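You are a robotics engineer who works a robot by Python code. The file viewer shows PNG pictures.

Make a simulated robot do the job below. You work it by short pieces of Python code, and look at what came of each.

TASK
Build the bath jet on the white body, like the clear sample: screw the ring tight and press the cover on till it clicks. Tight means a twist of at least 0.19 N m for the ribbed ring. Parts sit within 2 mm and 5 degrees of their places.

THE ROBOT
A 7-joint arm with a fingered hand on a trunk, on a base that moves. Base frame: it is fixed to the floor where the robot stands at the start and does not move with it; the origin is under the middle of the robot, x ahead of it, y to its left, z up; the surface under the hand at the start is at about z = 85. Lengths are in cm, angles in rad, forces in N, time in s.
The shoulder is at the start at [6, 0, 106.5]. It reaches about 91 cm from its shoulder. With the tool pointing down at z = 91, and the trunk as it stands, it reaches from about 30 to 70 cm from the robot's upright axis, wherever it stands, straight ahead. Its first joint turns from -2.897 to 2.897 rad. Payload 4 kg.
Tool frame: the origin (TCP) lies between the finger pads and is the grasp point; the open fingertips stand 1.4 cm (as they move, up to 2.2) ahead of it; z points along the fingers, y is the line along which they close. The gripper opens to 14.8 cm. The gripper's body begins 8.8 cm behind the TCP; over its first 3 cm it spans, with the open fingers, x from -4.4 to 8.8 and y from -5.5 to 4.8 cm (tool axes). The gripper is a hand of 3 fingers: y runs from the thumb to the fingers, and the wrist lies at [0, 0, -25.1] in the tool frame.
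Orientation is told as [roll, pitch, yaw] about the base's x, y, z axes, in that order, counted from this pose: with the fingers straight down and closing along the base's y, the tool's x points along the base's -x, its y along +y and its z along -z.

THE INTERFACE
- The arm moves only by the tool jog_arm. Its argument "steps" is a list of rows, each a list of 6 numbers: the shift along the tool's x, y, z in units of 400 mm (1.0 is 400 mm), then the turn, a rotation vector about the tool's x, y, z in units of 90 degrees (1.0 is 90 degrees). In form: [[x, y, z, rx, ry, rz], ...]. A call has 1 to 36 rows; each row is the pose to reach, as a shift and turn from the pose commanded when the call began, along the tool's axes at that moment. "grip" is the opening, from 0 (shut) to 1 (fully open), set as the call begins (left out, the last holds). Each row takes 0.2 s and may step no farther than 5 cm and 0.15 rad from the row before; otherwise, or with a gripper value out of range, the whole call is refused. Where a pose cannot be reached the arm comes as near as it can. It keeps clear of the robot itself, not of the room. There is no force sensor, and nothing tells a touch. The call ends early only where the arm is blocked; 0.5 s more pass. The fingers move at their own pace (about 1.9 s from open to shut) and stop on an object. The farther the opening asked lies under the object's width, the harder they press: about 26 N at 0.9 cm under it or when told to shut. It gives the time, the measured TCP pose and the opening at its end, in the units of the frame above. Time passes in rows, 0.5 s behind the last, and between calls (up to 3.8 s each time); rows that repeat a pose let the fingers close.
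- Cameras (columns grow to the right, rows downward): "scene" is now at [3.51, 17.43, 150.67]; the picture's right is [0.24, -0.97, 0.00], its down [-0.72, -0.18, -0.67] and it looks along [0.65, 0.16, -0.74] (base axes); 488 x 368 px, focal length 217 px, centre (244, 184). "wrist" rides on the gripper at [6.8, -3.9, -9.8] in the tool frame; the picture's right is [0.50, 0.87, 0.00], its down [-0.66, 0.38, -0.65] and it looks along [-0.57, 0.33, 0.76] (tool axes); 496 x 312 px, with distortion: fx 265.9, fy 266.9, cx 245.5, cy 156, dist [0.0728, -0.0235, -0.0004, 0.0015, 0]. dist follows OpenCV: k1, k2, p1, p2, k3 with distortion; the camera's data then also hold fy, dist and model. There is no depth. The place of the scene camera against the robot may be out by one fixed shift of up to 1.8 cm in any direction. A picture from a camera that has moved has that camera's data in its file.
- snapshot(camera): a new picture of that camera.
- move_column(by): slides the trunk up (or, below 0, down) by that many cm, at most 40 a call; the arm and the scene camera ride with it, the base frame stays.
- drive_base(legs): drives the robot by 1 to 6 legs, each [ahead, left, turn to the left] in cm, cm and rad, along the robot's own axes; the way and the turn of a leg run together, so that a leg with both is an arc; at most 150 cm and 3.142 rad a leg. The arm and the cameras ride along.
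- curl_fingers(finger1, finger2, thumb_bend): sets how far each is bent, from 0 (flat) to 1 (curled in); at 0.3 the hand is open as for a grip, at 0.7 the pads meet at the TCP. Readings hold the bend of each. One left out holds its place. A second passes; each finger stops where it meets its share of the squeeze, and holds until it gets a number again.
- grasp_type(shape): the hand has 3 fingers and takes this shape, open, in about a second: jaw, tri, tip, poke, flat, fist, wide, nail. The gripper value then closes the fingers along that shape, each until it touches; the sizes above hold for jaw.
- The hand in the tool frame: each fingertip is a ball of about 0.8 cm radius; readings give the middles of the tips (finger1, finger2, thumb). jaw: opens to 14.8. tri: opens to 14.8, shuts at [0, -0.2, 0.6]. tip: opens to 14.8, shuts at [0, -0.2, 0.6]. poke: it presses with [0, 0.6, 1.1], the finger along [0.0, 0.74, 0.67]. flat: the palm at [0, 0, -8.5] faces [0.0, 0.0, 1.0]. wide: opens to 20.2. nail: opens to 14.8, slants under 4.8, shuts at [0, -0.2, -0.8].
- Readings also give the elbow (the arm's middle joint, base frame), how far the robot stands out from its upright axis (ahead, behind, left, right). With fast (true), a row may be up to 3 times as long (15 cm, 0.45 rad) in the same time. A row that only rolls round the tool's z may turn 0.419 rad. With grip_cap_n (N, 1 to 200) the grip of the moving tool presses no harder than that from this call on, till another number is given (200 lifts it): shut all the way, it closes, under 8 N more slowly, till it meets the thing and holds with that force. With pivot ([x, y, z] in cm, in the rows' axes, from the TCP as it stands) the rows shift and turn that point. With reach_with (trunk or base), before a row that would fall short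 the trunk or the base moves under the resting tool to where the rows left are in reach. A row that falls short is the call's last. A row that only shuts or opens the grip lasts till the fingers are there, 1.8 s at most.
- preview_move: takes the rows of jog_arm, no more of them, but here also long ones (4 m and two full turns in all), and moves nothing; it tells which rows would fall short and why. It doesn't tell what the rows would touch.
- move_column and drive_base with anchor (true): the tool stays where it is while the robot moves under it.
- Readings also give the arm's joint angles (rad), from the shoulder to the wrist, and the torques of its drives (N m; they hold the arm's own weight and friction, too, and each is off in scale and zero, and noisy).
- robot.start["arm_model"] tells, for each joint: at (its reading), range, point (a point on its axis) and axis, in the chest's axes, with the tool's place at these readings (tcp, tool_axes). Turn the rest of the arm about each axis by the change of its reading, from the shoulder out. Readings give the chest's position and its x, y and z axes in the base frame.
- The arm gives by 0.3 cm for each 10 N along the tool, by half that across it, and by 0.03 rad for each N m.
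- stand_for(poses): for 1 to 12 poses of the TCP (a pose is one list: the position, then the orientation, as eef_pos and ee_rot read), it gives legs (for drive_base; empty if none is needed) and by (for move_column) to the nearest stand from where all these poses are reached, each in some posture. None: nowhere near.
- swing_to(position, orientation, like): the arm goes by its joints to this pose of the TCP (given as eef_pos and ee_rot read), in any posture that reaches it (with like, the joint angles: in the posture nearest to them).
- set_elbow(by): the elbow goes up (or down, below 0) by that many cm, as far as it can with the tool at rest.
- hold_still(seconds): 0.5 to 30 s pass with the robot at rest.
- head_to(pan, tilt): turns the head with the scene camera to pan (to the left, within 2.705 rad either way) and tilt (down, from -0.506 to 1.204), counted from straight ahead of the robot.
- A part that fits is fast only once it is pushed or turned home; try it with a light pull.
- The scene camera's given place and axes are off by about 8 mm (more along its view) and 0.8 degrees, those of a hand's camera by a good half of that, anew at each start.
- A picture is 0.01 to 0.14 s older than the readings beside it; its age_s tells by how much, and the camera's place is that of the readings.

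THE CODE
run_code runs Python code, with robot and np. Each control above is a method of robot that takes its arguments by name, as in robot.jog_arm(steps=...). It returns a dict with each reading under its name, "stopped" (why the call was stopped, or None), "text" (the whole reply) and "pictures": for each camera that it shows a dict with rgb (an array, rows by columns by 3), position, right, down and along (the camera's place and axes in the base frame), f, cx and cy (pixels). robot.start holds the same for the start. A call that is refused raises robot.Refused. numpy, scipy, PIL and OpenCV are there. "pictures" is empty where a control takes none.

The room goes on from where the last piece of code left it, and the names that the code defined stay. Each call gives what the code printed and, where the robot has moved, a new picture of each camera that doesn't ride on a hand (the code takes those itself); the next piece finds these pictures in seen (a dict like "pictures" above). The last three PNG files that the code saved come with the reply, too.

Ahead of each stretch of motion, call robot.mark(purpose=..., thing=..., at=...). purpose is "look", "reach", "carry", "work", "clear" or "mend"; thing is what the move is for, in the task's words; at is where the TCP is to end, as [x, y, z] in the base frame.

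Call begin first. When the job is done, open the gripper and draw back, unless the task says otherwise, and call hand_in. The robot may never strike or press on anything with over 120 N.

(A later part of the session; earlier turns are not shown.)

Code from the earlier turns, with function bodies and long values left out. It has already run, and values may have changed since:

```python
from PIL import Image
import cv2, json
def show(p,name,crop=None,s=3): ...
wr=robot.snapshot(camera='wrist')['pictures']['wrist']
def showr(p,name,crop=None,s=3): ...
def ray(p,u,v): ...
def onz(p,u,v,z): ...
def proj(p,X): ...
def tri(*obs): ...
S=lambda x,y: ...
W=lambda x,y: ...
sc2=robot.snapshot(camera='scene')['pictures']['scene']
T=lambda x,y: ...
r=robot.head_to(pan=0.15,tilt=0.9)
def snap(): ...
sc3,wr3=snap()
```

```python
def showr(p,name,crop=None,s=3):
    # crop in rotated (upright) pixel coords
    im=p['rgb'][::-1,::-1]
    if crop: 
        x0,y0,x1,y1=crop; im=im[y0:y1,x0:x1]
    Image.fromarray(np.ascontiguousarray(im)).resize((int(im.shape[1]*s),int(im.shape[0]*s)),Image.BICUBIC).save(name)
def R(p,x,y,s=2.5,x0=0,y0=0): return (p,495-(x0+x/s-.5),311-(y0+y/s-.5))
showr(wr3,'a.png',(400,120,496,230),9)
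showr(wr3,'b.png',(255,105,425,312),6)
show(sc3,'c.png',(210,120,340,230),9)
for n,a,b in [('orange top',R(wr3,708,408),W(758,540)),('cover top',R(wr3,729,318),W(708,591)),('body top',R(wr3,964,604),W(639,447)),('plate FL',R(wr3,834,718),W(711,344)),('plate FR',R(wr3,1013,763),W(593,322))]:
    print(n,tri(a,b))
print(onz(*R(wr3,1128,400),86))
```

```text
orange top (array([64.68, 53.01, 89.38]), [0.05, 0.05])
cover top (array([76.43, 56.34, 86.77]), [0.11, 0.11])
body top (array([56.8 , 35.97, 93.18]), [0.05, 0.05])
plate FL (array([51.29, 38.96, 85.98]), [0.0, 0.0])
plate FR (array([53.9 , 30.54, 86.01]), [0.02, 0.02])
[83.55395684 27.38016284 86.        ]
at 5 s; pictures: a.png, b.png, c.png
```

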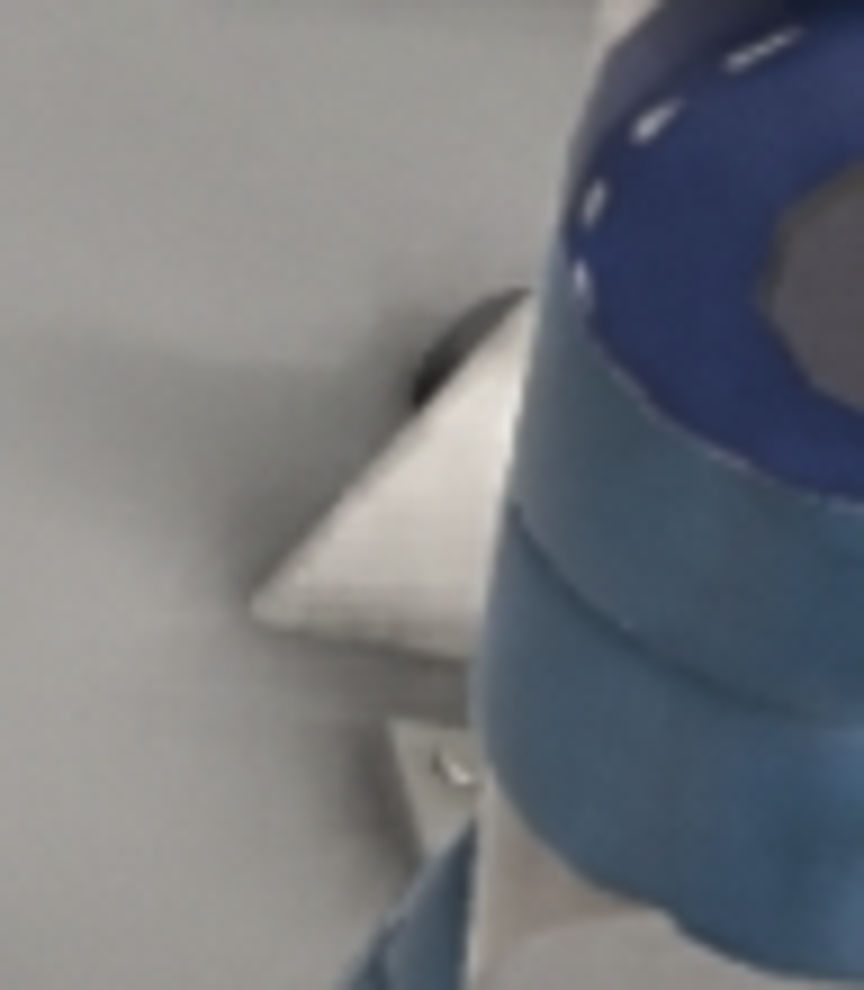

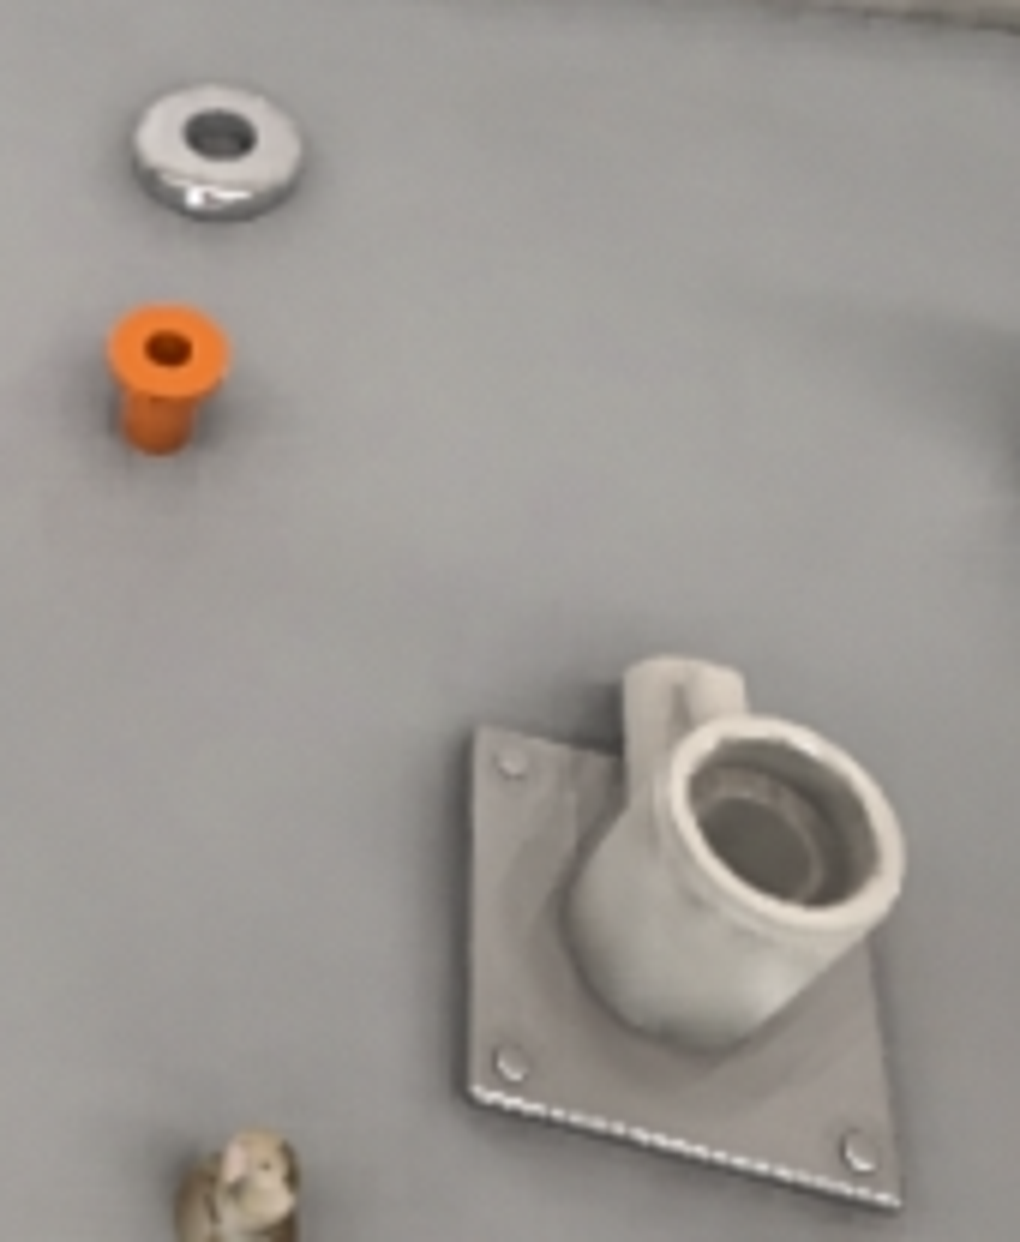

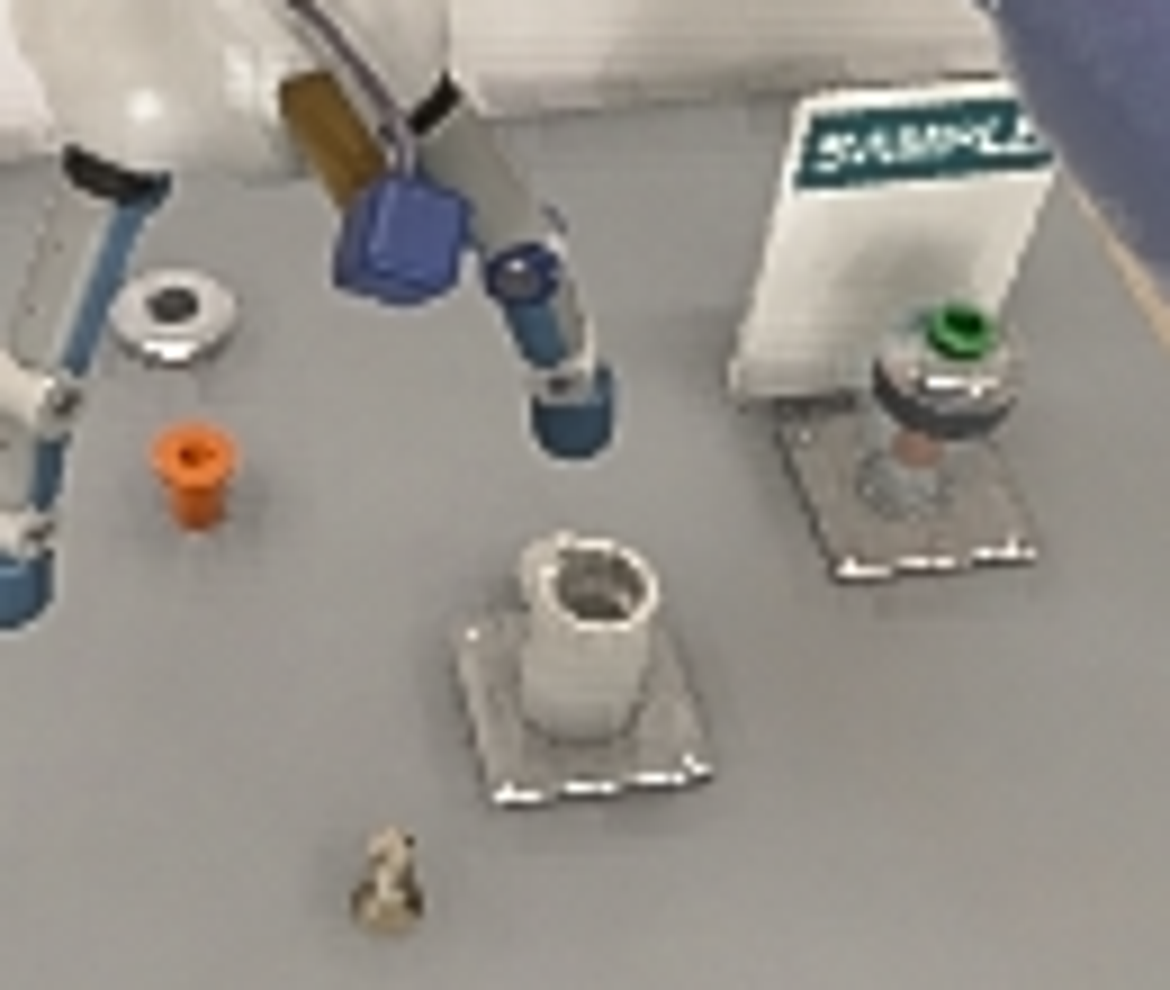

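```python
from scipy.spatial.transform import Rotation as Rot, Slerp
R0=np.diag([-1.,1,-1])
def Rof(rpy): return Rot.from_euler('xyz',rpy).as_matrix()@R0
def rpy_of(Rm): return Rot.from_matrix(Rm@R0).as_euler('xyz')
last=r
cmd={'p':np.array(r['eef_pos'],float),'R':Rof(r['ee_rot'])}
def sync(r=None):
    r=r or last
    cmd['p']=np.array(r['eef_pos'],float);cmd['R']=Rof(r['ee_rot'])
def brief(r):
    print('t',r['time'],'pos',r['eef_pos'],'rot',r['ee_rot'],'w',r['gripper_width'],'stop',r['stopped'])
    print('  q',r['joint angles'],'tau',r['joint torques'],'chest',r['chest position'])
def rows_of(poses):
    rows=[]
    for p,Rm in poses:
        rows.append(list(map(float,np.r_[cmd['R'].T@(p-cmd['p'])/40,Rot.from_matrix(cmd['R'].T@Rm).as_rotvec()/(np.pi/2)])))
    return rows
def run(poses,quiet=False,**kw):
    global last
    r=robot.jog_arm(steps=rows_of(poses),**kw)
    last=r
    cmd['p'],cmd['R']=np.array(poses[-1][0],float),poses[-1][1]
    if r['stopped']: print('STOPPED',r['text'])
    if not quiet: brief(r)
    return r
def path(wps,v=3.5,w=0.12,ease=True,nmin=2,smooth=0):
    # wps: list of (pos, rpy or matrix); poses from the commanded pose through the waypoints
    P=[cmd['p']]+[np.array(a,float) for a,b in wps]
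    Rs=[cmd['R']]+[(np.array(b) if np.ndim(b)==2 else Rof(b)) for a,b in wps]
    L=[max(np.linalg.norm(P[i+1]-P[i])/v,Rot.from_matrix(Rs[i].T@Rs[i+1]).magnitude()/w,1e-3) for i in range(len(wps))]
    c=np.r_[0,np.cumsum(L)]
    n=max(nmin,int(np.ceil(c[-1]))+(2 if ease else 0))
    wt=np.ones(n)
    if ease and n>=4: wt[0]=wt[-1]=.35;wt[1]=wt[-2]=.75
    s=np.cumsum(wt)/wt.sum()*c[-1]; s[-1]=c[-1]
    sl=Slerp(c,Rot.from_matrix(Rs));P=np.array(P)
    pos=np.array([[np.interp(t,c,P[:,k]) for k in range(3)] for t in s])
    for _ in range(smooth):
        q=np.vstack([P[0],pos]); pos[:-1]=.25*q[:-2]+.5*q[1:-1]+.25*q[2:]
    return [(pos[i],sl(min(t,c[-1])).as_matrix()) for i,t in enumerate(s)]
ps=path([([63.0,53.5,106],[0,0,-1.75])],w=0.14)
print(len(ps),robot.preview_move(steps=rows_of(ps))['text'])
robot.mark(purpose='reach',thing='orange insert',at=[63,53.5,106])
run(ps)
sc4,wr4=snap()
showr(wr4,'a.png',None,2.5)
```

```text
15 every row is in reach
fingertips at the last pose, as now bent (base frame): [[68.3, 59.8, 105.4], [65.7, 45.8, 105.4], [54.9, 55.0, 105.4]]
t 8.3 pos [62.92, 53.48, 105.89] rot [-0.001, -0.005, -1.755] w 14.79 stop None
  q [-0.763, 0.763, -0.534, 0.92, 0.356, 1.539, 0.529] tau [-0.25, -17.31, -1.5, -6.25, -0.05, -0.08, -0.02] chest [7.17, 25.18, 106.56]
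at 8 s; pictures: scene, a.png
```

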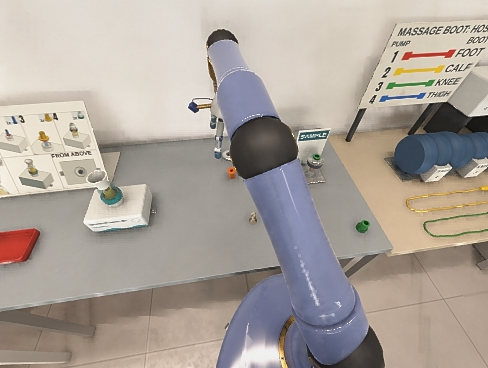

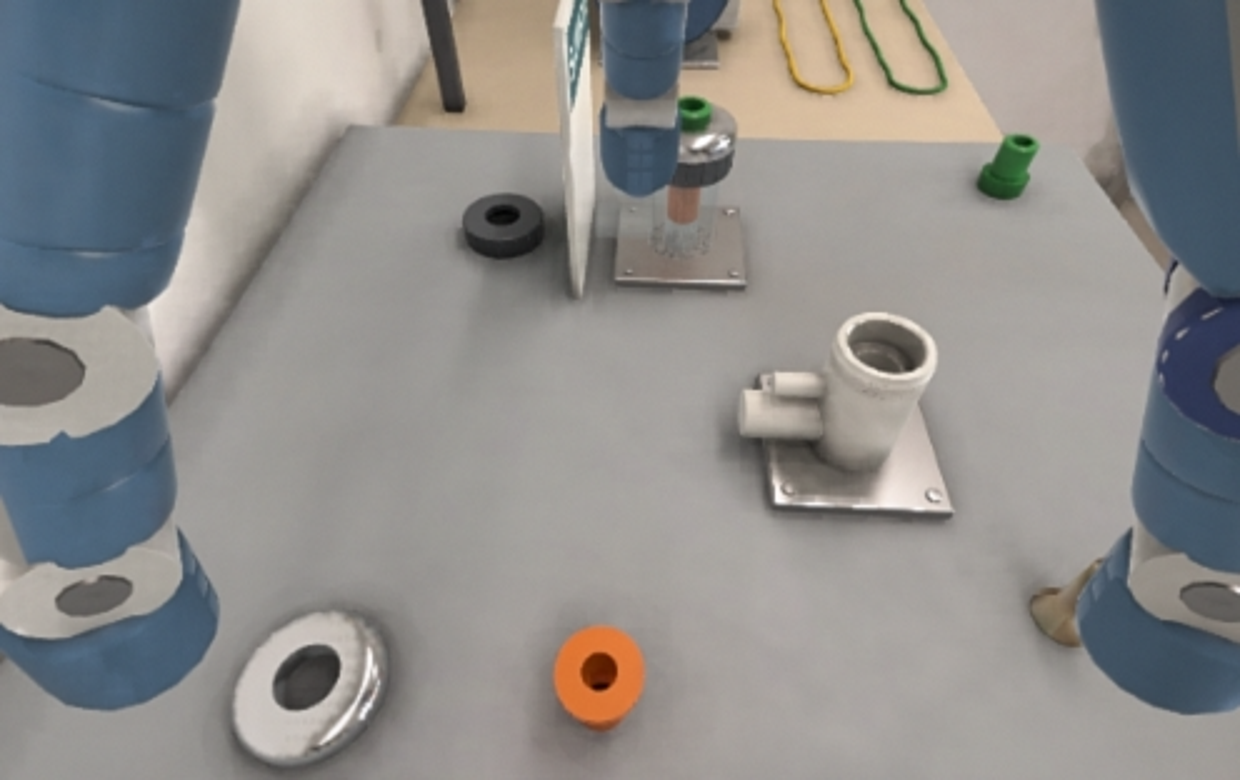

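```python
showr(wr4,'a.png',(175,0,315,125),9)
showr(wr4,'b.png',(285,115,390,215),11)
showr(wr4,'c.png',(85,235,270,312),7)
print(wr4['position'])
for n,obs in [('orange top',[R(wr3,708,408),W(758,540),R(wr4,599,671)]),('cover top',[R(wr3,729,318),W(708,591),R(wr4,306,677)]),('body top',[R(wr3,964,604),W(639,447),R(wr4,886,346)]),('plate FL',[R(wr3,834,718),W(711,344),R(wr4,953,513)]),('green top',[W(220,89),R(wr4,1022,143)]),('samp top',[W(370,523),R(wr4,693,104)])]:
    print(n,tri(*obs))
```

```text
[ 60.31  60.88 115.65]
orange top (array([64.29, 52.89, 89.66]), [0.09, 0.23, 0.27])
cover top (array([75.9 , 56.17, 87.06]), [0.08, 0.28, 0.3])
body top (array([56.41, 35.98, 93.51]), [0.15, 0.25, 0.28])
plate FL (array([50.96, 38.94, 86.42]), [0.17, 0.22, 0.27])
green top (array([48.4 ,  6.95, 89.76]), [0.26, 0.26])
samp top (array([69.61, 22.16, 96.29]), [0.01, 0.01])
at 8 s; pictures: a.png, b.png, c.png
```

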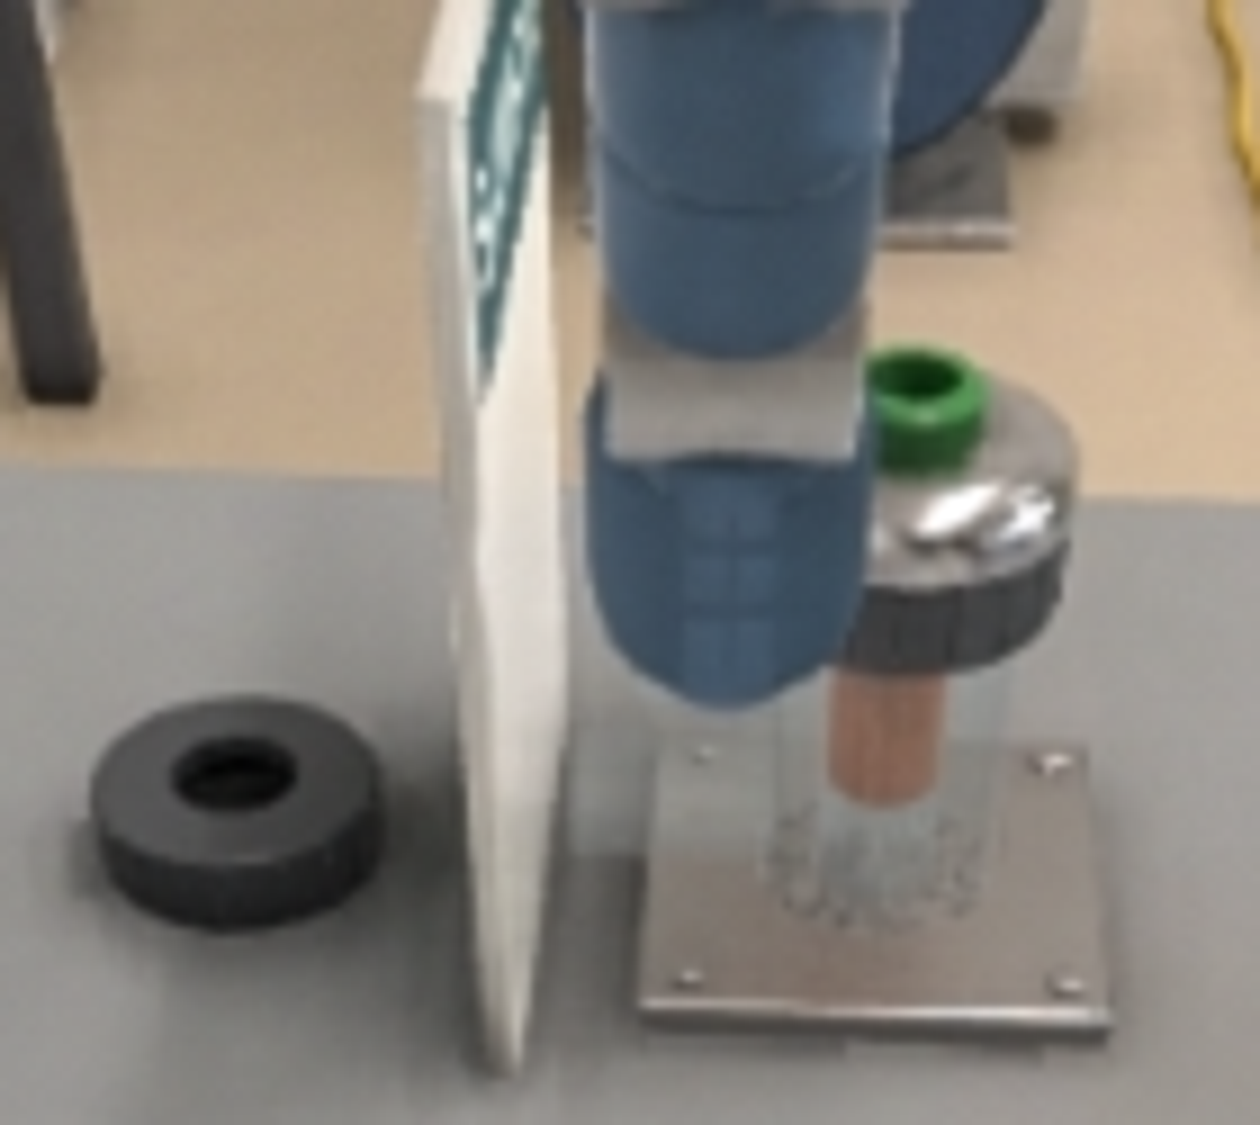

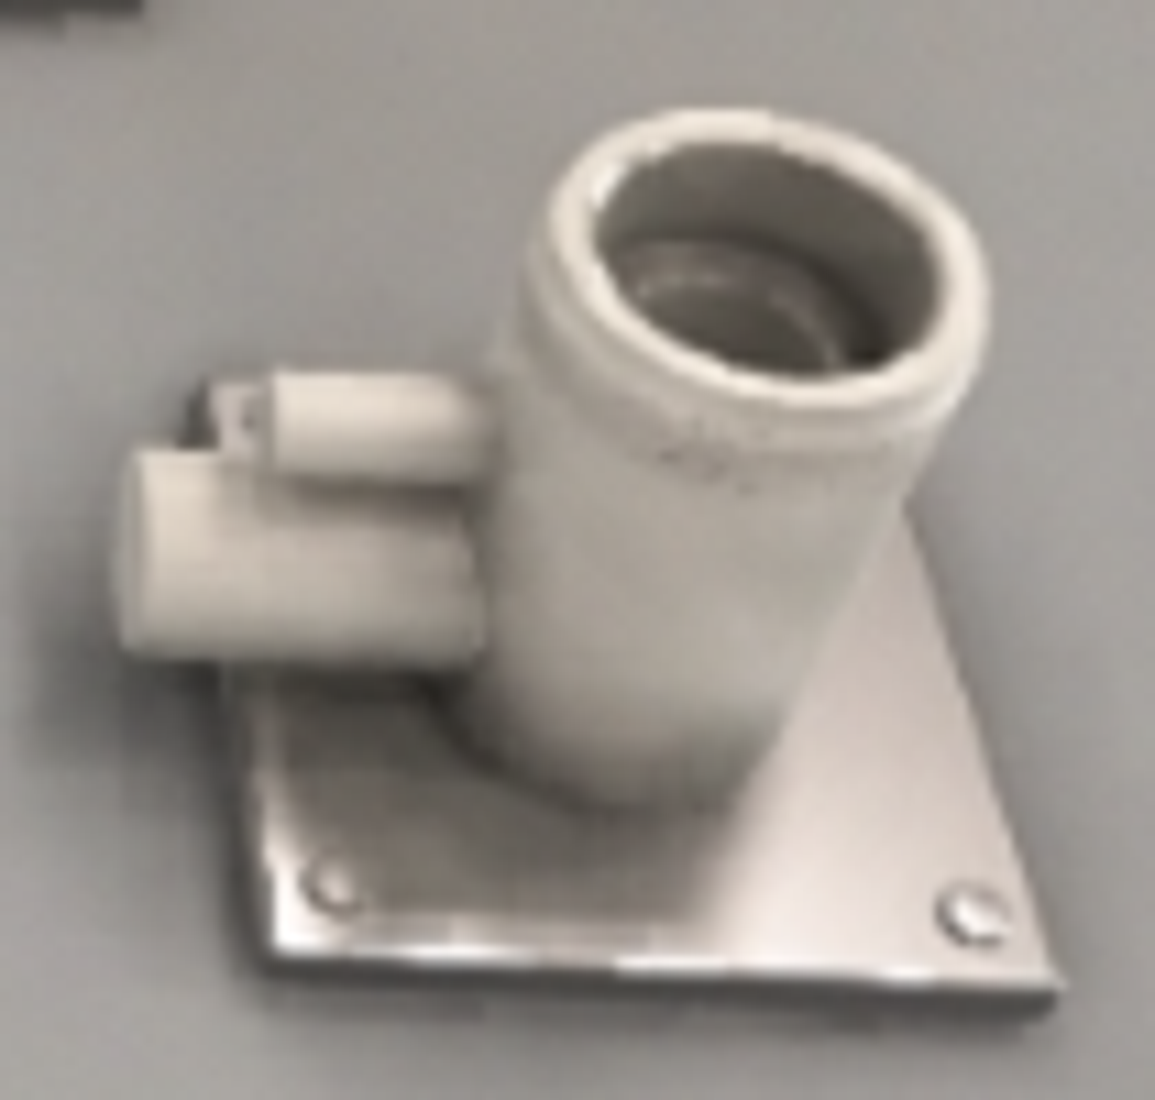

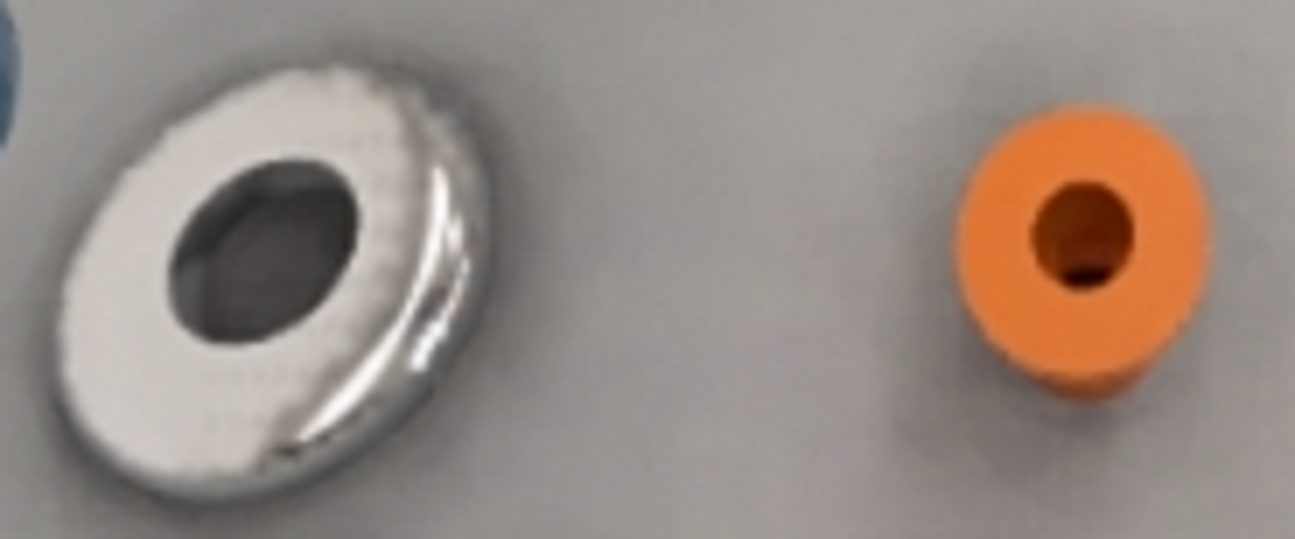

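```python
from scipy.optimize import least_squares
from scipy.ndimage import map_coordinates, gaussian_filter
def adj(p,m,e=None):
    q=dict(p);Rc=np.stack([p['right'],p['down'],p['along']],1)
    U,_,Vt=np.linalg.svd(Rc);Rc=U@Vt
    pos=np.array(p['position'])+Rc@m[:3];Rc=Rc@Rot.from_rotvec(m[3:6]).as_matrix()
    if e is not None:
        pos=pos+e[:3];Rc=Rot.from_rotvec(e[3:6]).as_matrix()@Rc
    q['position']=pos;q['right'],q['down'],q['along']=Rc.T
    return q
def circ(c,r,th): return np.stack([c[0]+r*np.cos(th),c[1]+r*np.sin(th),np.full(len(th),c[2])],1)
def edges(p,c,r,sign=0,th=None,win=2.5,n=48,ch=None,thr=3):
    # edge pixels near the projected circle; sign +1: brighter outside
    if th is None: th=np.linspace(0,2*np.pi,n,endpoint=False)
    im=p['rgb'].astype(float); g=im.mean(2) if ch is None else im@np.array(ch,float)
    g=gaussian_filter(g,0.5)
    a=proj(p,circ(c,r,th));t=proj(p,circ(c,r,th+.01))-a;o=proj(p,circ(c,r*1.05,th))-a
    nrm=np.stack([t[:,1],-t[:,0]],1);nrm/=np.linalg.norm(nrm,axis=1)[:,None];nrm*=np.sign((nrm*o).sum(1))[:,None]
    s=np.arange(-win,win+.01,.1);out=[]
    for A,N in zip(a,nrm):
        if not(2<A[0]<g.shape[1]-3 and 2<A[1]<g.shape[0]-3): continue
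        xy=A+s[:,None]*N;v=map_coordinates(g,[xy[:,1],xy[:,0]],order=3,mode='nearest');d=np.gradient(v,.1)
        d=d*sign if sign else abs(d);k=d.argmax()
        if 0<k<len(s)-1 and d[k]>thr: out.append(xy[k])
    return np.array(out).reshape(-1,2)
def rays(p,uv):
    K=np.array([[p['f'],0,p['cx']],[0,p.get('fy',p['f']),p['cy']],[0,0,1]])
    xy=cv2.undistortPoints(uv.reshape(-1,1,2).astype(float),K,np.array(p.get('dist',np.zeros(5)),float))[:,0]
    return np.array(p['along'])+xy[:,:1]*np.array(p['right'])+xy[:,1:]*np.array(p['down'])
def cres(p,uv,c,r):
    d=rays(p,uv);X=p['position']+d*((c[2]-p['position'][2])/d[:,2])[:,None]
    th=np.arctan2(X[:,1]-c[1],X[:,0]-c[0]);a=proj(p,circ(c,r,th));t=proj(p,circ(c,r,th+.01))-a
    t/=np.linalg.norm(t,axis=1)[:,None];e=uv-a
    return e[:,0]*t[:,1]-e[:,1]*t[:,0]
def fit1(p,c,r,sign,ch=None,it=4,th=None,win=2.5):
    c=np.array(c,float)
    for i in range(it):
        uv=edges(p,c,r,sign,ch=ch,th=th,win=win if i<it-1 else 1.5)
        s=least_squares(lambda x:cres(p,uv,[x[0],x[1],c[2]],x[2]),[c[0],c[1],r],loss='soft_l1',f_scale=.3)
        c[:2]=s.x[:2];r=s.x[2]
    return c,r,uv,np.sqrt(np.mean(s.fun**2))
def overlay(p,name,crop,s,circles=(),pts=()):
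    x0,y0,x1,y1=crop
    im=np.ascontiguousarray(p['rgb'][::-1,::-1][y0:y1,x0:x1]);im=cv2.resize(im,None,fx=s,fy=s,interpolation=cv2.INTER_CUBIC)
    f=lambda uv:np.stack([(495-uv[:,0]-x0+.5)*s-.5,(311-uv[:,1]-y0+.5)*s-.5],1)
    for c,r in circles:
        for q in f(proj(p,circ(c,r,np.linspace(0,2*np.pi,60)))): cv2.circle(im,(int(round(q[0])),int(round(q[1]))),1,(255,0,255),-1)
    for uv in pts:
        for q in f(np.atleast_2d(uv)): cv2.circle(im,(int(round(q[0])),int(round(q[1]))),2,(0,255,255),-1)
    if name: Image.fromarray(im).save(name)
    return im
V={'1':wr,'3':wr3,'4':wr4}
E=[]  # (view, center name, radius name, uv)
def add(v,name,rn,px,z,r,sign,ch=None,th=None,win=2.5):
    p=V[v];c=onz(*px,z) if len(px)==3 and isinstance(px[0],dict) else np.array(px,float)
    c,r,uv,e=fit1(p,c,r,sign,ch,th=th,win=win);E.append((v,name,rn,uv));print(v,name,rn,c.round(2),round(r,3),len(uv),round(e,2));return c,r
for v,px in [('1',W(758,540)),('3',R(wr3,708,408)),('4',R(wr4,599,671))]:
    add(v,'or','or_i',px,89.6,.63,1)
add('4','or','or_o',R(wr4,599,671),89.6,1.6,-1,ch=[1,0,-1])
for v,px in [('1',W(708,591)),('3',R(wr3,729,318)),('4',R(wr4,306,677))]: add(v,'cv','cv_i',px,87,1.15,1)
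for v,px in [('1',W(639,447)),('3',R(wr3,964,604)),('4',R(wr4,886,346))]: add(v,'bd','bd_i',px,93.5,1.75,1)
for v,px in [('1',W(220,89)),('4',R(wr4,1022,143))]: add(v,'gr','gr_i',px,89.8,.7,1,win=1.5)
for v,px in [('1',W(370,523)),('4',R(wr4,693,104))]: add(v,'sa','gr_i',px,96.3,.7,1,win=1.5)
```

```text
1 or or_i [64.63 52.87 89.6 ] 0.623 48 0.09
3 or or_i [64.42 52.97 89.6 ] 0.653 48 0.09
4 or or_i [64.04 53.02 89.6 ] 0.682 48 0.08
4 or or_o [64.03 53.05 89.6 ] 1.703 48 0.22
1 cv cv_i [76.27 56.28 87.  ] 1.217 48 0.09
3 cv cv_i [75.95 56.21 87.  ] 1.247 48 0.1
4 cv cv_i [75.6  56.26 87.  ] 1.281 48 0.1
1 bd bd_i [56.74 35.96 93.5 ] 1.727 48 0.15
3 bd bd_i [56.54 36.09 93.5 ] 1.737 48 0.24
4 bd bd_i [56.13 36.12 93.5 ] 1.739 48 0.16
1 gr gr_i [48.72  6.81 89.8 ] 0.77 48 0.11
4 gr gr_i [48.24  7.11 89.8 ] 0.73 48 0.29
1 sa gr_i [70.21 22.29 96.3 ] 0.782 48 0.1
4 sa gr_i [69.69 22.29 96.3 ] 0.814 47 0.16
at 8 s; pictures: none, as the robot has not moved
```

```python
C={'or':[64.3,52.9,89.6],'cv':[75.9,56.2,87],'bd':[56.4,36,93.5],'gr':[48.4,7,89.8],'sa':[69.8,22.2,96.3]}
RAD={'or_i':.65,'or_o':1.7,'cv_i':1.25,'bd_i':1.74,'gr_i':.77}
M=np.zeros(6);VE={};PT=[];EXTRA=[]
SIGP=[.05,.05,.05,.0015,.0015,.0015]
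def bundle(verbose=True,sig=.5):
    global M
    vs=sorted({e[0] for e in E}|{e[0] for e in PT});cs=sorted({e[1] for e in E}|{e[1] for e in PT});rs=sorted({e[2] for e in E})
    x0=np.r_[M,np.concatenate([VE.get(v,np.zeros(6)) for v in vs]),np.concatenate([C[c] for c in cs]),[RAD[r] for r in rs]]
    def un(x):
        i=6;ve={v:x[i+6*k:i+6*k+6] for k,v in enumerate(vs)};i+=6*len(vs)
        cc={c:x[i+3*k:i+3*k+3] for k,c in enumerate(cs)};i+=3*len(cs)
        return x[:6],ve,cc,dict(zip(rs,x[i:]))
    def f(x):
        m,ve,cc,rr=un(x);ps={v:adj(V[v],m,ve[v]) for v in vs}
        out=[m[:3]/.3,m[3:]/.005]+[ve[v]/np.array(SIGP) for v in vs]
        for v,c,r,uv in E: out.append(cres(ps[v],uv,cc[c],rr[r])/sig/np.sqrt(max(len(uv),8)/8))
        for v,c,uv,s in PT: out.append((proj(ps[v],cc[c])[0]-uv)/s)
        for g in EXTRA: out.append(np.atleast_1d(g(m,ve,cc,rr)))
        return np.concatenate(out)
    s=least_squares(f,x0,loss='soft_l1',f_scale=2,x_scale='jac')
    m,ve,cc,rr=un(s.x);M=m;VE.update(ve);C.update(cc);RAD.update(rr)
    sd=np.sqrt(np.diag(np.linalg.pinv(s.jac.T@s.jac)));sm,_,scc,_=un(sd)
    if verbose:
        print('cost',round(s.cost,1),'M',M.round(4),'sd',sm.round(4))
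        for c in cs: print(' ',c,cc[c].round(2),scc[c].round(2))
        print(' ',{k:round(v,3) for k,v in rr.items()})
        if verbose>1:
            for v in vs: print(' view',v,ve[v].round(4))
def A(v): return adj(V[v],M,VE.get(v))
def addpt(v,name,o,s=.5):
    PT.append((v,name,np.array(o[1:],float),s))
    if name not in C: C[name]=onz(*o,86)
addpt('3','scFL',R(wr3,512,1061,6,255,105));addpt('4','scFL',R(wr4,975,913,11,285,115))
addpt('3','scBL',R(wr3,513,762,6,255,105));addpt('4','scBL',R(wr4,333,880,11,285,115))
addpt('3','scFR',R(wr3,860,1149,6,255,105))
U=lambda x,y,x1,y1:(wr,x1-x/8-.5,y1-y/8-.5)
addpt('1','scFL',U(525,905,345,255),.7);addpt('1','scFR',U(835,968,345,255),.7)
addpt('1','ssFL',U(227,905,210,275),.7);addpt('4','ssFL',R(wr4,1067,983,9,175,0))
addpt('1','ssBL',U(250,709,210,275),.7);addpt('4','ssBL',R(wr4,687,976,9,175,0))
addpt('1','ssFR',U(537,952,210,275),.7);addpt('4','ssFR',R(wr4,1051,763,9,175,0))
addpt('1','ssBR',U(536,749,210,275),.7);addpt('4','ssBR',R(wr4,705,753,9,175,0))
bundle(2)
```

```text
cost 12.8 M [ 0.2893 -0.0645 -0.0555 -0.0004  0.0014 -0.0039] sd [0.1441 0.2225 0.2445 0.0026 0.0033 0.0031]
  bd [56.45 36.3  93.51] [0.07 0.08 0.34]
  cv [75.72 56.51 87.15] [0.18 0.13 0.43]
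  gr [48.63  7.06 89.74] [0.14 0.15 0.37]
  or [64.28 53.23 89.61] [0.1  0.1  0.38]
  sa [70.01 22.66 96.35] [0.11 0.11 0.35]
  scBL [58.88 40.73 86.67] [0.09 0.1  0.39]
  scFL [52.   38.66 86.69] [0.09 0.09 0.37]
  scFR [54.23 31.77 86.43] [0.15 0.12 0.42]
  ssBL [72.35 27.16 86.6 ] [0.14 0.16 0.4 ]
  ssBR [74.4  20.3  86.68] [0.16 0.18 0.4 ]
  ssFL [65.49 25.09 86.72] [0.12 0.15 0.39]
  ssFR [67.53 18.31 86.76] [0.14 0.17 0.39]
  {'bd_i': np.float64(1.74), 'cv_i': np.float64(1.265), 'gr_i': np.float64(0.776), 'or_i': np.float64(0.672), 'or_o': np.float64(1.703)}
 view 1 [-0.0062  0.016   0.0034  0.0002  0.0002  0.0005]
 view 3 [ 0.0013 -0.0157  0.0225 -0.0001 -0.0008 -0.0001]
 view 4 [ 0.0049 -0.0003 -0.0262  0.0005  0.0001 -0.    ]
at 8 s; pictures: none, as the robot has not moved
```

```python
robot.mark(purpose='reach',thing='orange insert',at=[64.28,53.23,90.6])
r=run(path([([64.33,53.25,94.5],[0,0,-1.75])],v=2.5),grip=0.42)
print(r['fingertips'],r['bend'])
def wsnap(name):
    q=robot.snapshot(camera='wrist');V[name]=q['pictures']['wrist'];V[name]['read']={k:v for k,v in q.items() if k not in('pictures','text')};V[name]['last']={k:v for k,v in last.items() if k not in('pictures','text')};return V[name]
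p=wsnap('5');print(p['read'])
overlay(A('5'),'a.png',(0,0,496,312),2.5,[(C['or'],1.7),(C['or'],.67),(C['bd'],1.74)]);
```

```text
t 10.2 pos [64.17, 53.23, 94.23] rot [0.001, -0.005, -1.754] w 6.09 stop None
  q [-0.759, 0.848, -0.489, 1.126, 0.375, 1.253, 0.48] tau [-0.13, -17.96, -1.87, -5.98, -0.04, -0.1, 0.02] chest [7.16, 25.19, 106.56]
[[2.94, 1.67, 0.61], [-3.03, 1.77, 0.47], [-0.03, -4.16, 0.65]] [0.55, 0.55, 0.52]
{'stopped': None, 'taken': ''}
at 10 s; pictures: scene, a.png
```

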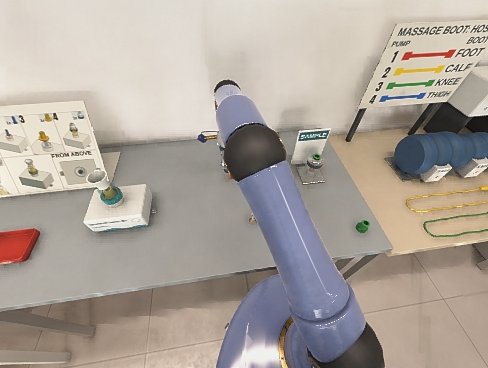

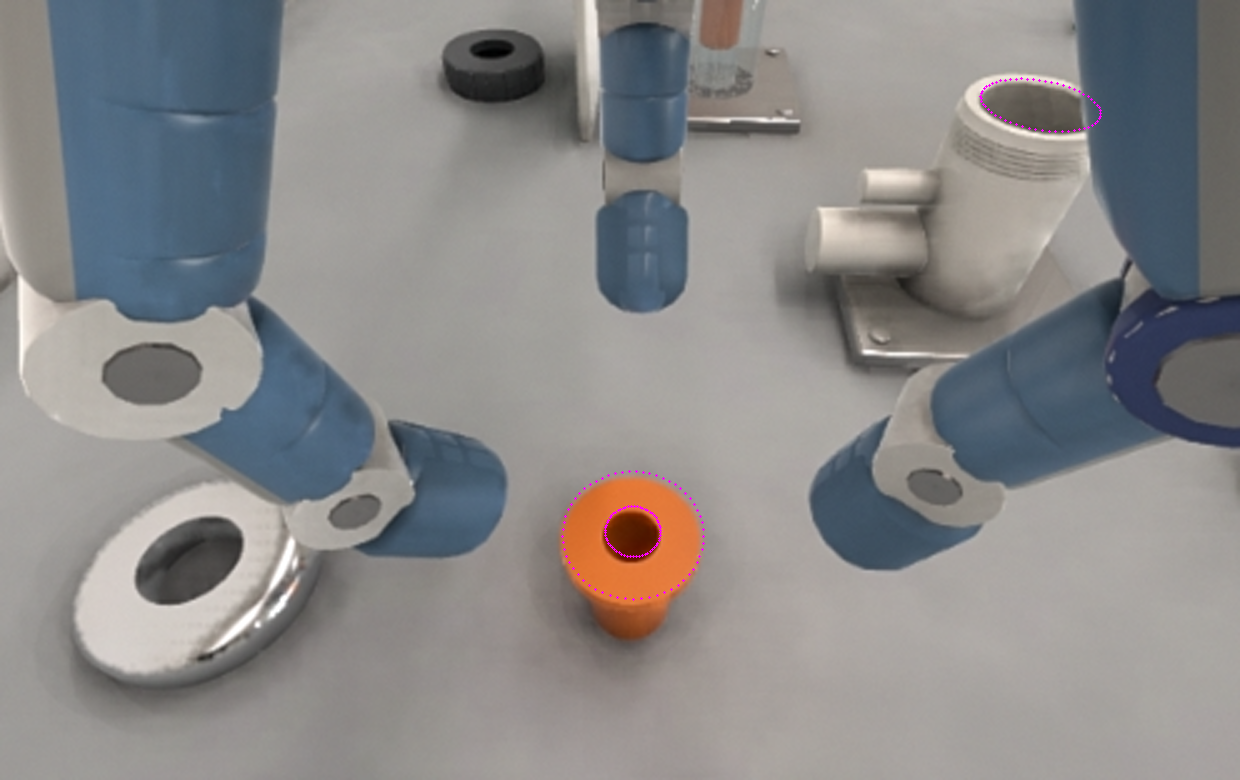

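```python
def addA(v,name,rn,sign,ch=None,th=None,win=2.5,c=None):
    p=A(v);c,r,uv,e=fit1(p,C[name] if c is None else c,RAD[rn],sign,ch,th=th,win=win);E.append((v,name,rn,uv));print(v,name,rn,c.round(2),round(r,3),len(uv),round(e,2));return c,r
addA('5','or','or_i',1);addA('5','or','or_o',-1,ch=[1,0,-1],th=np.linspace(0,2*np.pi,48)[(np.cos(np.linspace(0,2*np.pi,48)+1.23)>-.7)])
addA('5','cv','cv_i',1)
C['rg']=tri(R(A('4'),503,214),R(A('5'),493,48))[0];RAD['rg_i']=1.25
addA('4','rg','rg_i',1,win=1.5);addA('5','rg','rg_i',1,win=1.5)
addpt('5','scBL',R(V['5'],880,336));addpt('5','ssFL',R(V['5'],786,112));addpt('5','ssFR',R(V['5'],772,51))
bundle(2)
def toolpose(v):
    p=V[v];Rc=np.stack([p['right'],p['down'],p['along']],1)
    Rt=Rc@RCT.T; return p['position']-Rt@PCT,Rt
# camera in the tool frame, from readings
l=V['5']['last'];Rt=Rof(l['ee_rot']);p=V['5']
RCT=Rt.T@np.stack([p['right'],p['down'],p['along']],1);PCT=Rt.T@(p['position']-np.array(l['eef_pos']));print(RCT.round(4),PCT)
print(R0.T@(wr['position']-np.array(robot.start['eef_pos'])),(R0.T@np.stack([wr['right'],wr['down'],wr['along']],1)).round(4))
def spheres(p,im,cs,crop,s,rad=.8):
    x0,y0=crop[:2]
    for c in cs:
        d=c-p['position'];d/=np.linalg.norm(d);a=np.cross(d,[0,0,1.]);a/=np.linalg.norm(a);b=np.cross(d,a)
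        th=np.linspace(0,6.28,50);uv=proj(p,c+rad*(np.outer(np.cos(th),a)+np.outer(np.sin(th),b)))
        for u,v in uv: cv2.circle(im,(int((495-u-x0+.5)*s),int((311-v-y0+.5)*s)),1,(255,255,0),-1)
crop=(120,60,400,260)
im=overlay(A('5'),None,crop,4.5,[(C['or'],1.7),(C['or'],.67)])
spheres(A('5'),im,[np.array(l['eef_pos'])+Rt@np.array(t) for t in l['fingertips']],crop,4.5)
Image.fromarray(im).save('a.png')
```

```text
5 or or_i [64.27 53.38 89.61] 0.68 48 0.1
5 or or_o [64.27 53.4  89.61] 1.686 36 0.22
5 cv cv_i [75.62 56.66 87.15] 1.274 48 0.1
4 rg rg_i [82.85 24.93 87.11] 1.266 48 0.09
5 rg rg_i [82.89 24.96 87.11] 1.271 48 0.08
cost 17.3 M [ 0.31   -0.0685 -0.061   0.0009  0.0017 -0.0037] sd [0.1261 0.2173 0.2412 0.002  0.0031 0.003 ]
  bd [56.46 36.3  93.38] [0.06 0.06 0.32]
  cv [75.84 56.59 86.92] [0.14 0.11 0.35]
  gr [48.64  6.98 89.56] [0.12 0.11 0.33]
  or [64.32 53.29 89.44] [0.09 0.09 0.33]
  rg [82.65 25.42 87.32] [0.19 0.29 0.38]
  sa [70.06 22.64 96.21] [0.09 0.09 0.32]
  scBL [58.88 40.76 86.51] [0.07 0.09 0.33]
  scFL [51.98 38.68 86.54] [0.08 0.08 0.33]
  scFR [54.21 31.77 86.3 ] [0.14 0.1  0.4 ]
  ssBL [72.42 27.14 86.41] [0.12 0.15 0.35]
  ssBR [74.48 20.26 86.49] [0.14 0.16 0.35]
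  ssFL [65.48 25.07 86.52] [0.09 0.14 0.34]
  ssFR [67.62 18.27 86.59] [0.11 0.15 0.34]
  {'bd_i': np.float64(1.744), 'cv_i': np.float64(1.285), 'gr_i': np.float64(0.778), 'or_i': np.float64(0.683), 'or_o': np.float64(1.708), 'rg_i': np.float64(1.253)}
 view 1 [-0.0076  0.0061 -0.0026 -0.0001  0.0003 -0.    ]
 view 3 [ 0.0024 -0.0059  0.0192  0.0002 -0.0008 -0.0001]
 view 4 [ 0.0087  0.0328 -0.0334  0.0012  0.0003  0.0003]
 view 5 [-0.0034 -0.0331  0.0157 -0.0006 -0.0002  0.0001]
[[ 0.5013 -0.6556 -0.5647]
 [ 0.8652  0.3811  0.3259]
 [ 0.0017 -0.6519  0.7583]] [ 6.80242004 -3.90386834 -9.86804406]
[ 6.87 -4.09 -9.7 ] [[ 5.003e-01 -6.548e-01 -5.665e-01]
 [ 8.659e-01  3.785e-01  3.272e-01]
 [ 2.000e-04 -6.542e-01  7.562e-01]]
at 10 s; pictures: a.png
```

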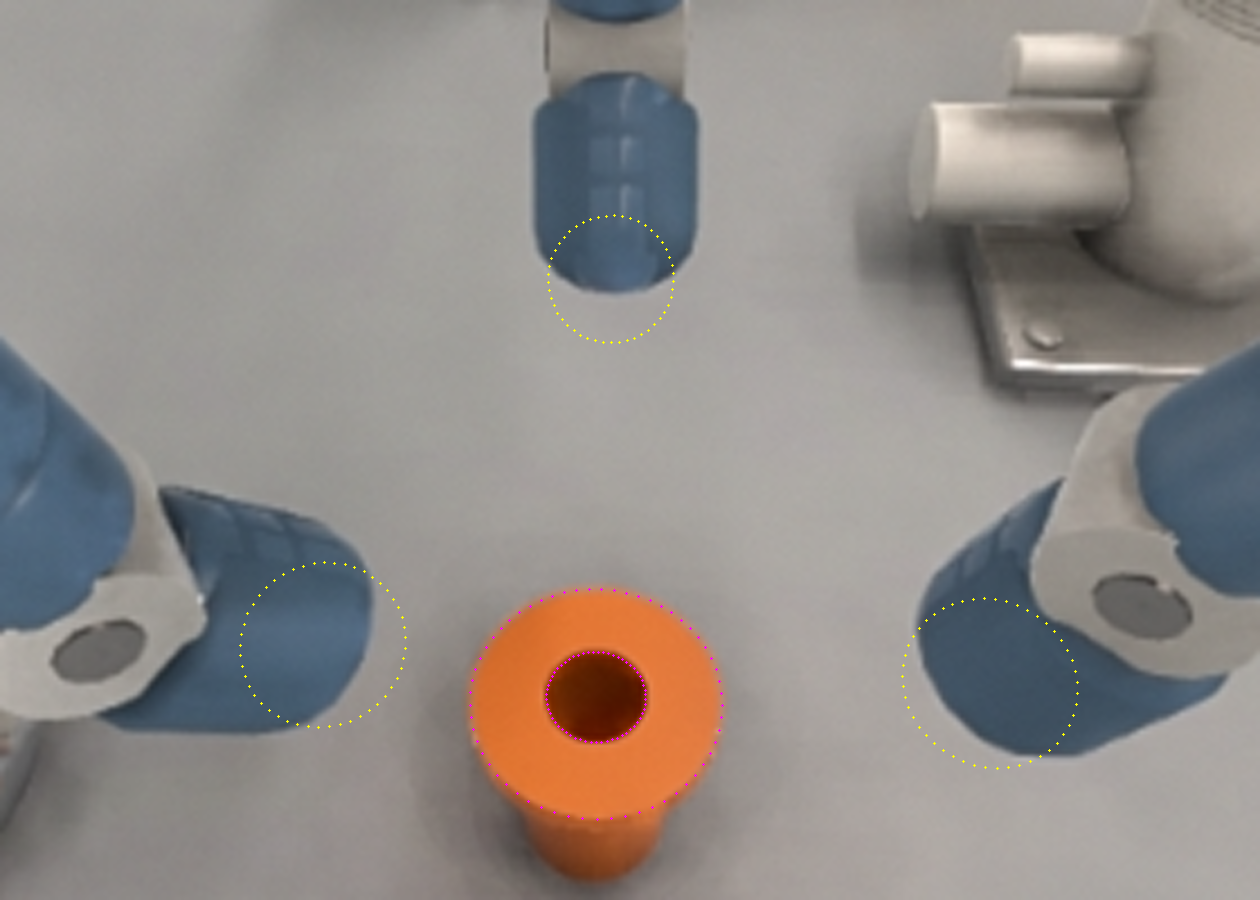

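```python
def tipcircle(r):
    t=np.array(r['fingertips']);Am=np.c_[2*t[:,:2],np.ones(3)];s=np.linalg.solve(Am,(t[:,:2]**2).sum(1))
    return s[:2].round(2),round(float(np.sqrt(s[2]+s[0]**2+s[1]**2)),2),t[:,2]
sync()
r=run(path([([64.68,53.23,92.5],[0,0,-1.75]),([64.68,53.23,89.6],[0,0,-1.75])],v=1.5),grip=0.33)
print(r['fingertips'],r['bend'],tipcircle(r))
p=wsnap('6');l=r;Rt=Rof(l['ee_rot'])
im=overlay(A('6'),None,crop,4.5,[(C['or'],1.7),(C['or'],.67)])
spheres(A('6'),im,[np.array(l['eef_pos'])+Rt@np.array(t) for t in l['fingertips']],crop,4.5)
Image.fromarray(im).save('a.png')
```

```text
t 11.9 pos [64.75, 53.16, 89.79] rot [-0.003, 0.002, -1.753] w 4.83 stop None
  q [-0.738, 0.909, -0.461, 1.152, 0.396, 1.166, 0.461] tau [0.11, -18.42, -1.77, -5.89, -0.02, -0.11, 0.02] chest [7.17, 25.19, 106.56]
[[2.79, 1.64, 0.58], [-2.78, 1.64, 0.7], [-0.04, -3.28, 0.56]] [0.57, 0.57, 0.57] (array([ 0.  , -0.03]), 3.25, array([0.58, 0.7 , 0.56]))
at 12 s; pictures: scene, a.png
```

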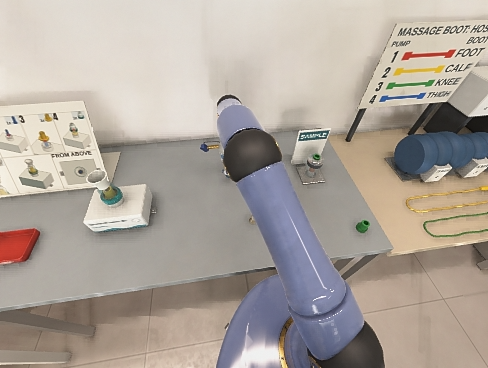

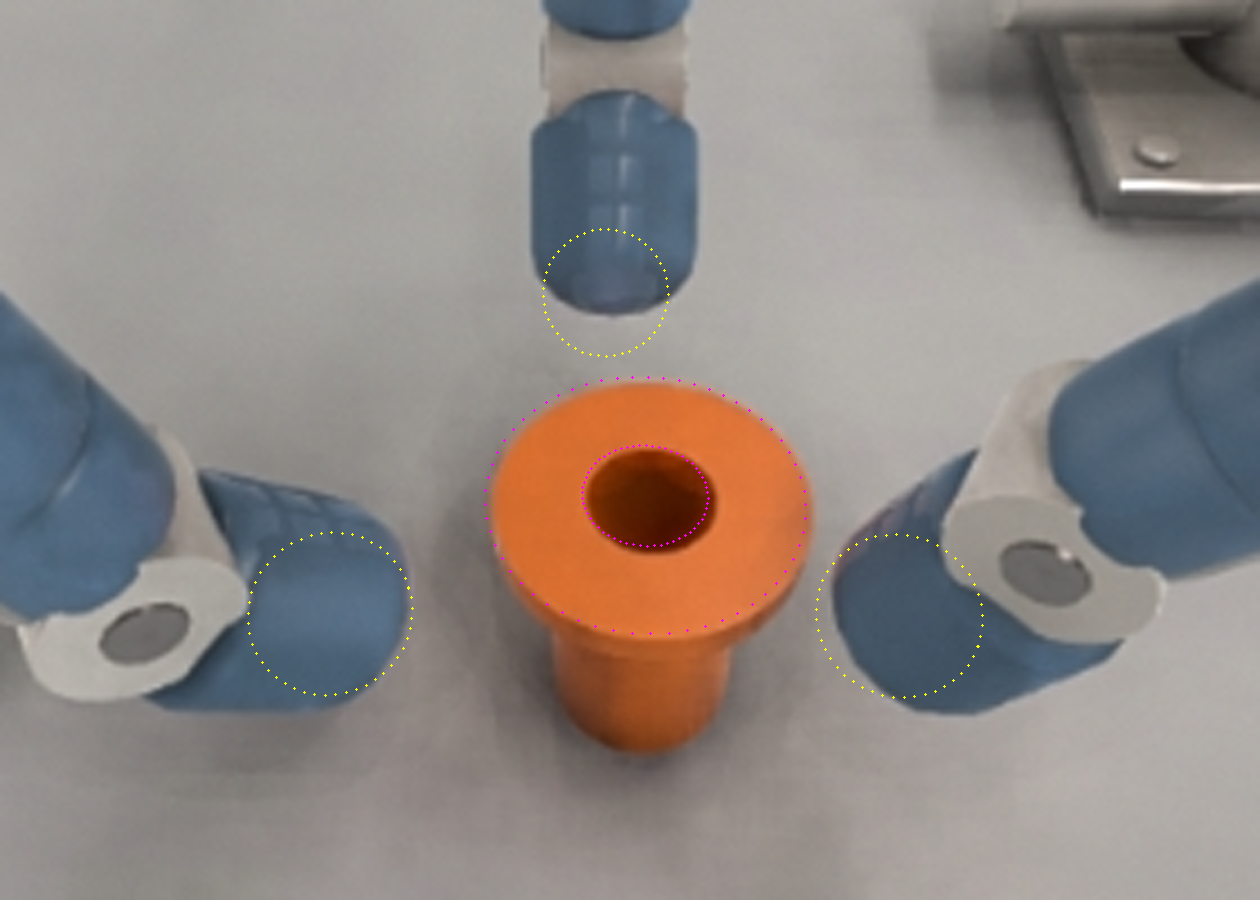

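```python
s_,c_=0.6542,0.7563
RCT=np.stack([[.5,.866,0],[-.866*c_,.5*c_,-s_],[-.866*s_,.5*s_,c_]],1);U_,_,V_=np.linalg.svd(RCT);RCT=U_@V_
PCT=np.array([6.8,-3.92,-9.8])
def toolpose(v):
    p=adj(V[v],np.zeros(6));Rc=np.stack([p['right'],p['down'],p['along']],1)
    Rt=Rc@RCT.T; return p['position']-Rt@PCT,Rt
for v in '13456':
    a,b=toolpose(v);print(v,a.round(2),rpy_of(b).round(4))
addA('6','or','or_i',1)
addpt('6','scBL',R(V['6'],1158,151,4.5,120,60))
bundle(2)
a,b=toolpose('6');print('or in tool',b.T@(C['or']-a))
```

```text
1 [ 36.27  22.18 115.25] [-0.0001 -0.0001  0.0003]
3 [ 43.4   47.38 115.25] [-0.0009  0.0013  0.0002]
4 [ 62.92  53.44 105.88] [-2.000e-04 -4.200e-03 -1.754e+00]
5 [64.17 53.26 94.27] [-0.0019 -0.0032 -1.7525]
6 [64.65 53.28 89.75] [-0.0032  0.0044 -1.7522]
6 or or_i [64.23 53.34 89.44] 0.69 48 0.08
cost 18.6 M [ 0.3458 -0.0603 -0.062   0.0013  0.0012 -0.0042] sd [0.1203 0.216  0.2403 0.0019 0.0031 0.003 ]
  bd [56.45 36.31 93.38] [0.06 0.06 0.31]
  cv [75.84 56.61 86.9 ] [0.13 0.1  0.34]
  gr [48.63  6.99 89.56] [0.12 0.1  0.33]
  or [64.31 53.3  89.42] [0.09 0.08 0.32]
  rg [82.65 25.41 87.28] [0.18 0.29 0.37]
  sa [70.06 22.66 96.2 ] [0.09 0.09 0.31]
  scBL [58.86 40.77 86.51] [0.07 0.09 0.32]
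  scFL [51.97 38.68 86.53] [0.07 0.08 0.33]
  scFR [54.19 31.77 86.31] [0.14 0.1  0.4 ]
  ssBL [72.41 27.15 86.4 ] [0.12 0.15 0.35]
  ssBR [74.47 20.27 86.47] [0.14 0.16 0.35]
  ssFL [65.47 25.08 86.5 ] [0.09 0.14 0.33]
  ssFR [67.61 18.28 86.58] [0.11 0.15 0.33]
  {'bd_i': np.float64(1.745), 'cv_i': np.float64(1.285), 'gr_i': np.float64(0.778), 'or_i': np.float64(0.687), 'or_o': np.float64(1.71), 'rg_i': np.float64(1.253)}
 view 1 [-0.0064  0.006  -0.0038  0.0001  0.0003 -0.0001]
 view 3 [ 0.0008 -0.0055  0.0183  0.0002 -0.0007 -0.0001]
 view 4 [-0.0057  0.0408 -0.0314  0.0012  0.0006  0.0002]
 view 5 [-0.0277 -0.0209  0.0117 -0.0005  0.0002 -0.0001]
 view 6 [ 0.041  -0.0181  0.0042 -0.0002 -0.0004  0.0005]
or in tool [-0.04250854 -0.32968808  0.32755418]
at 12 s; pictures: none, as the robot has not moved
```

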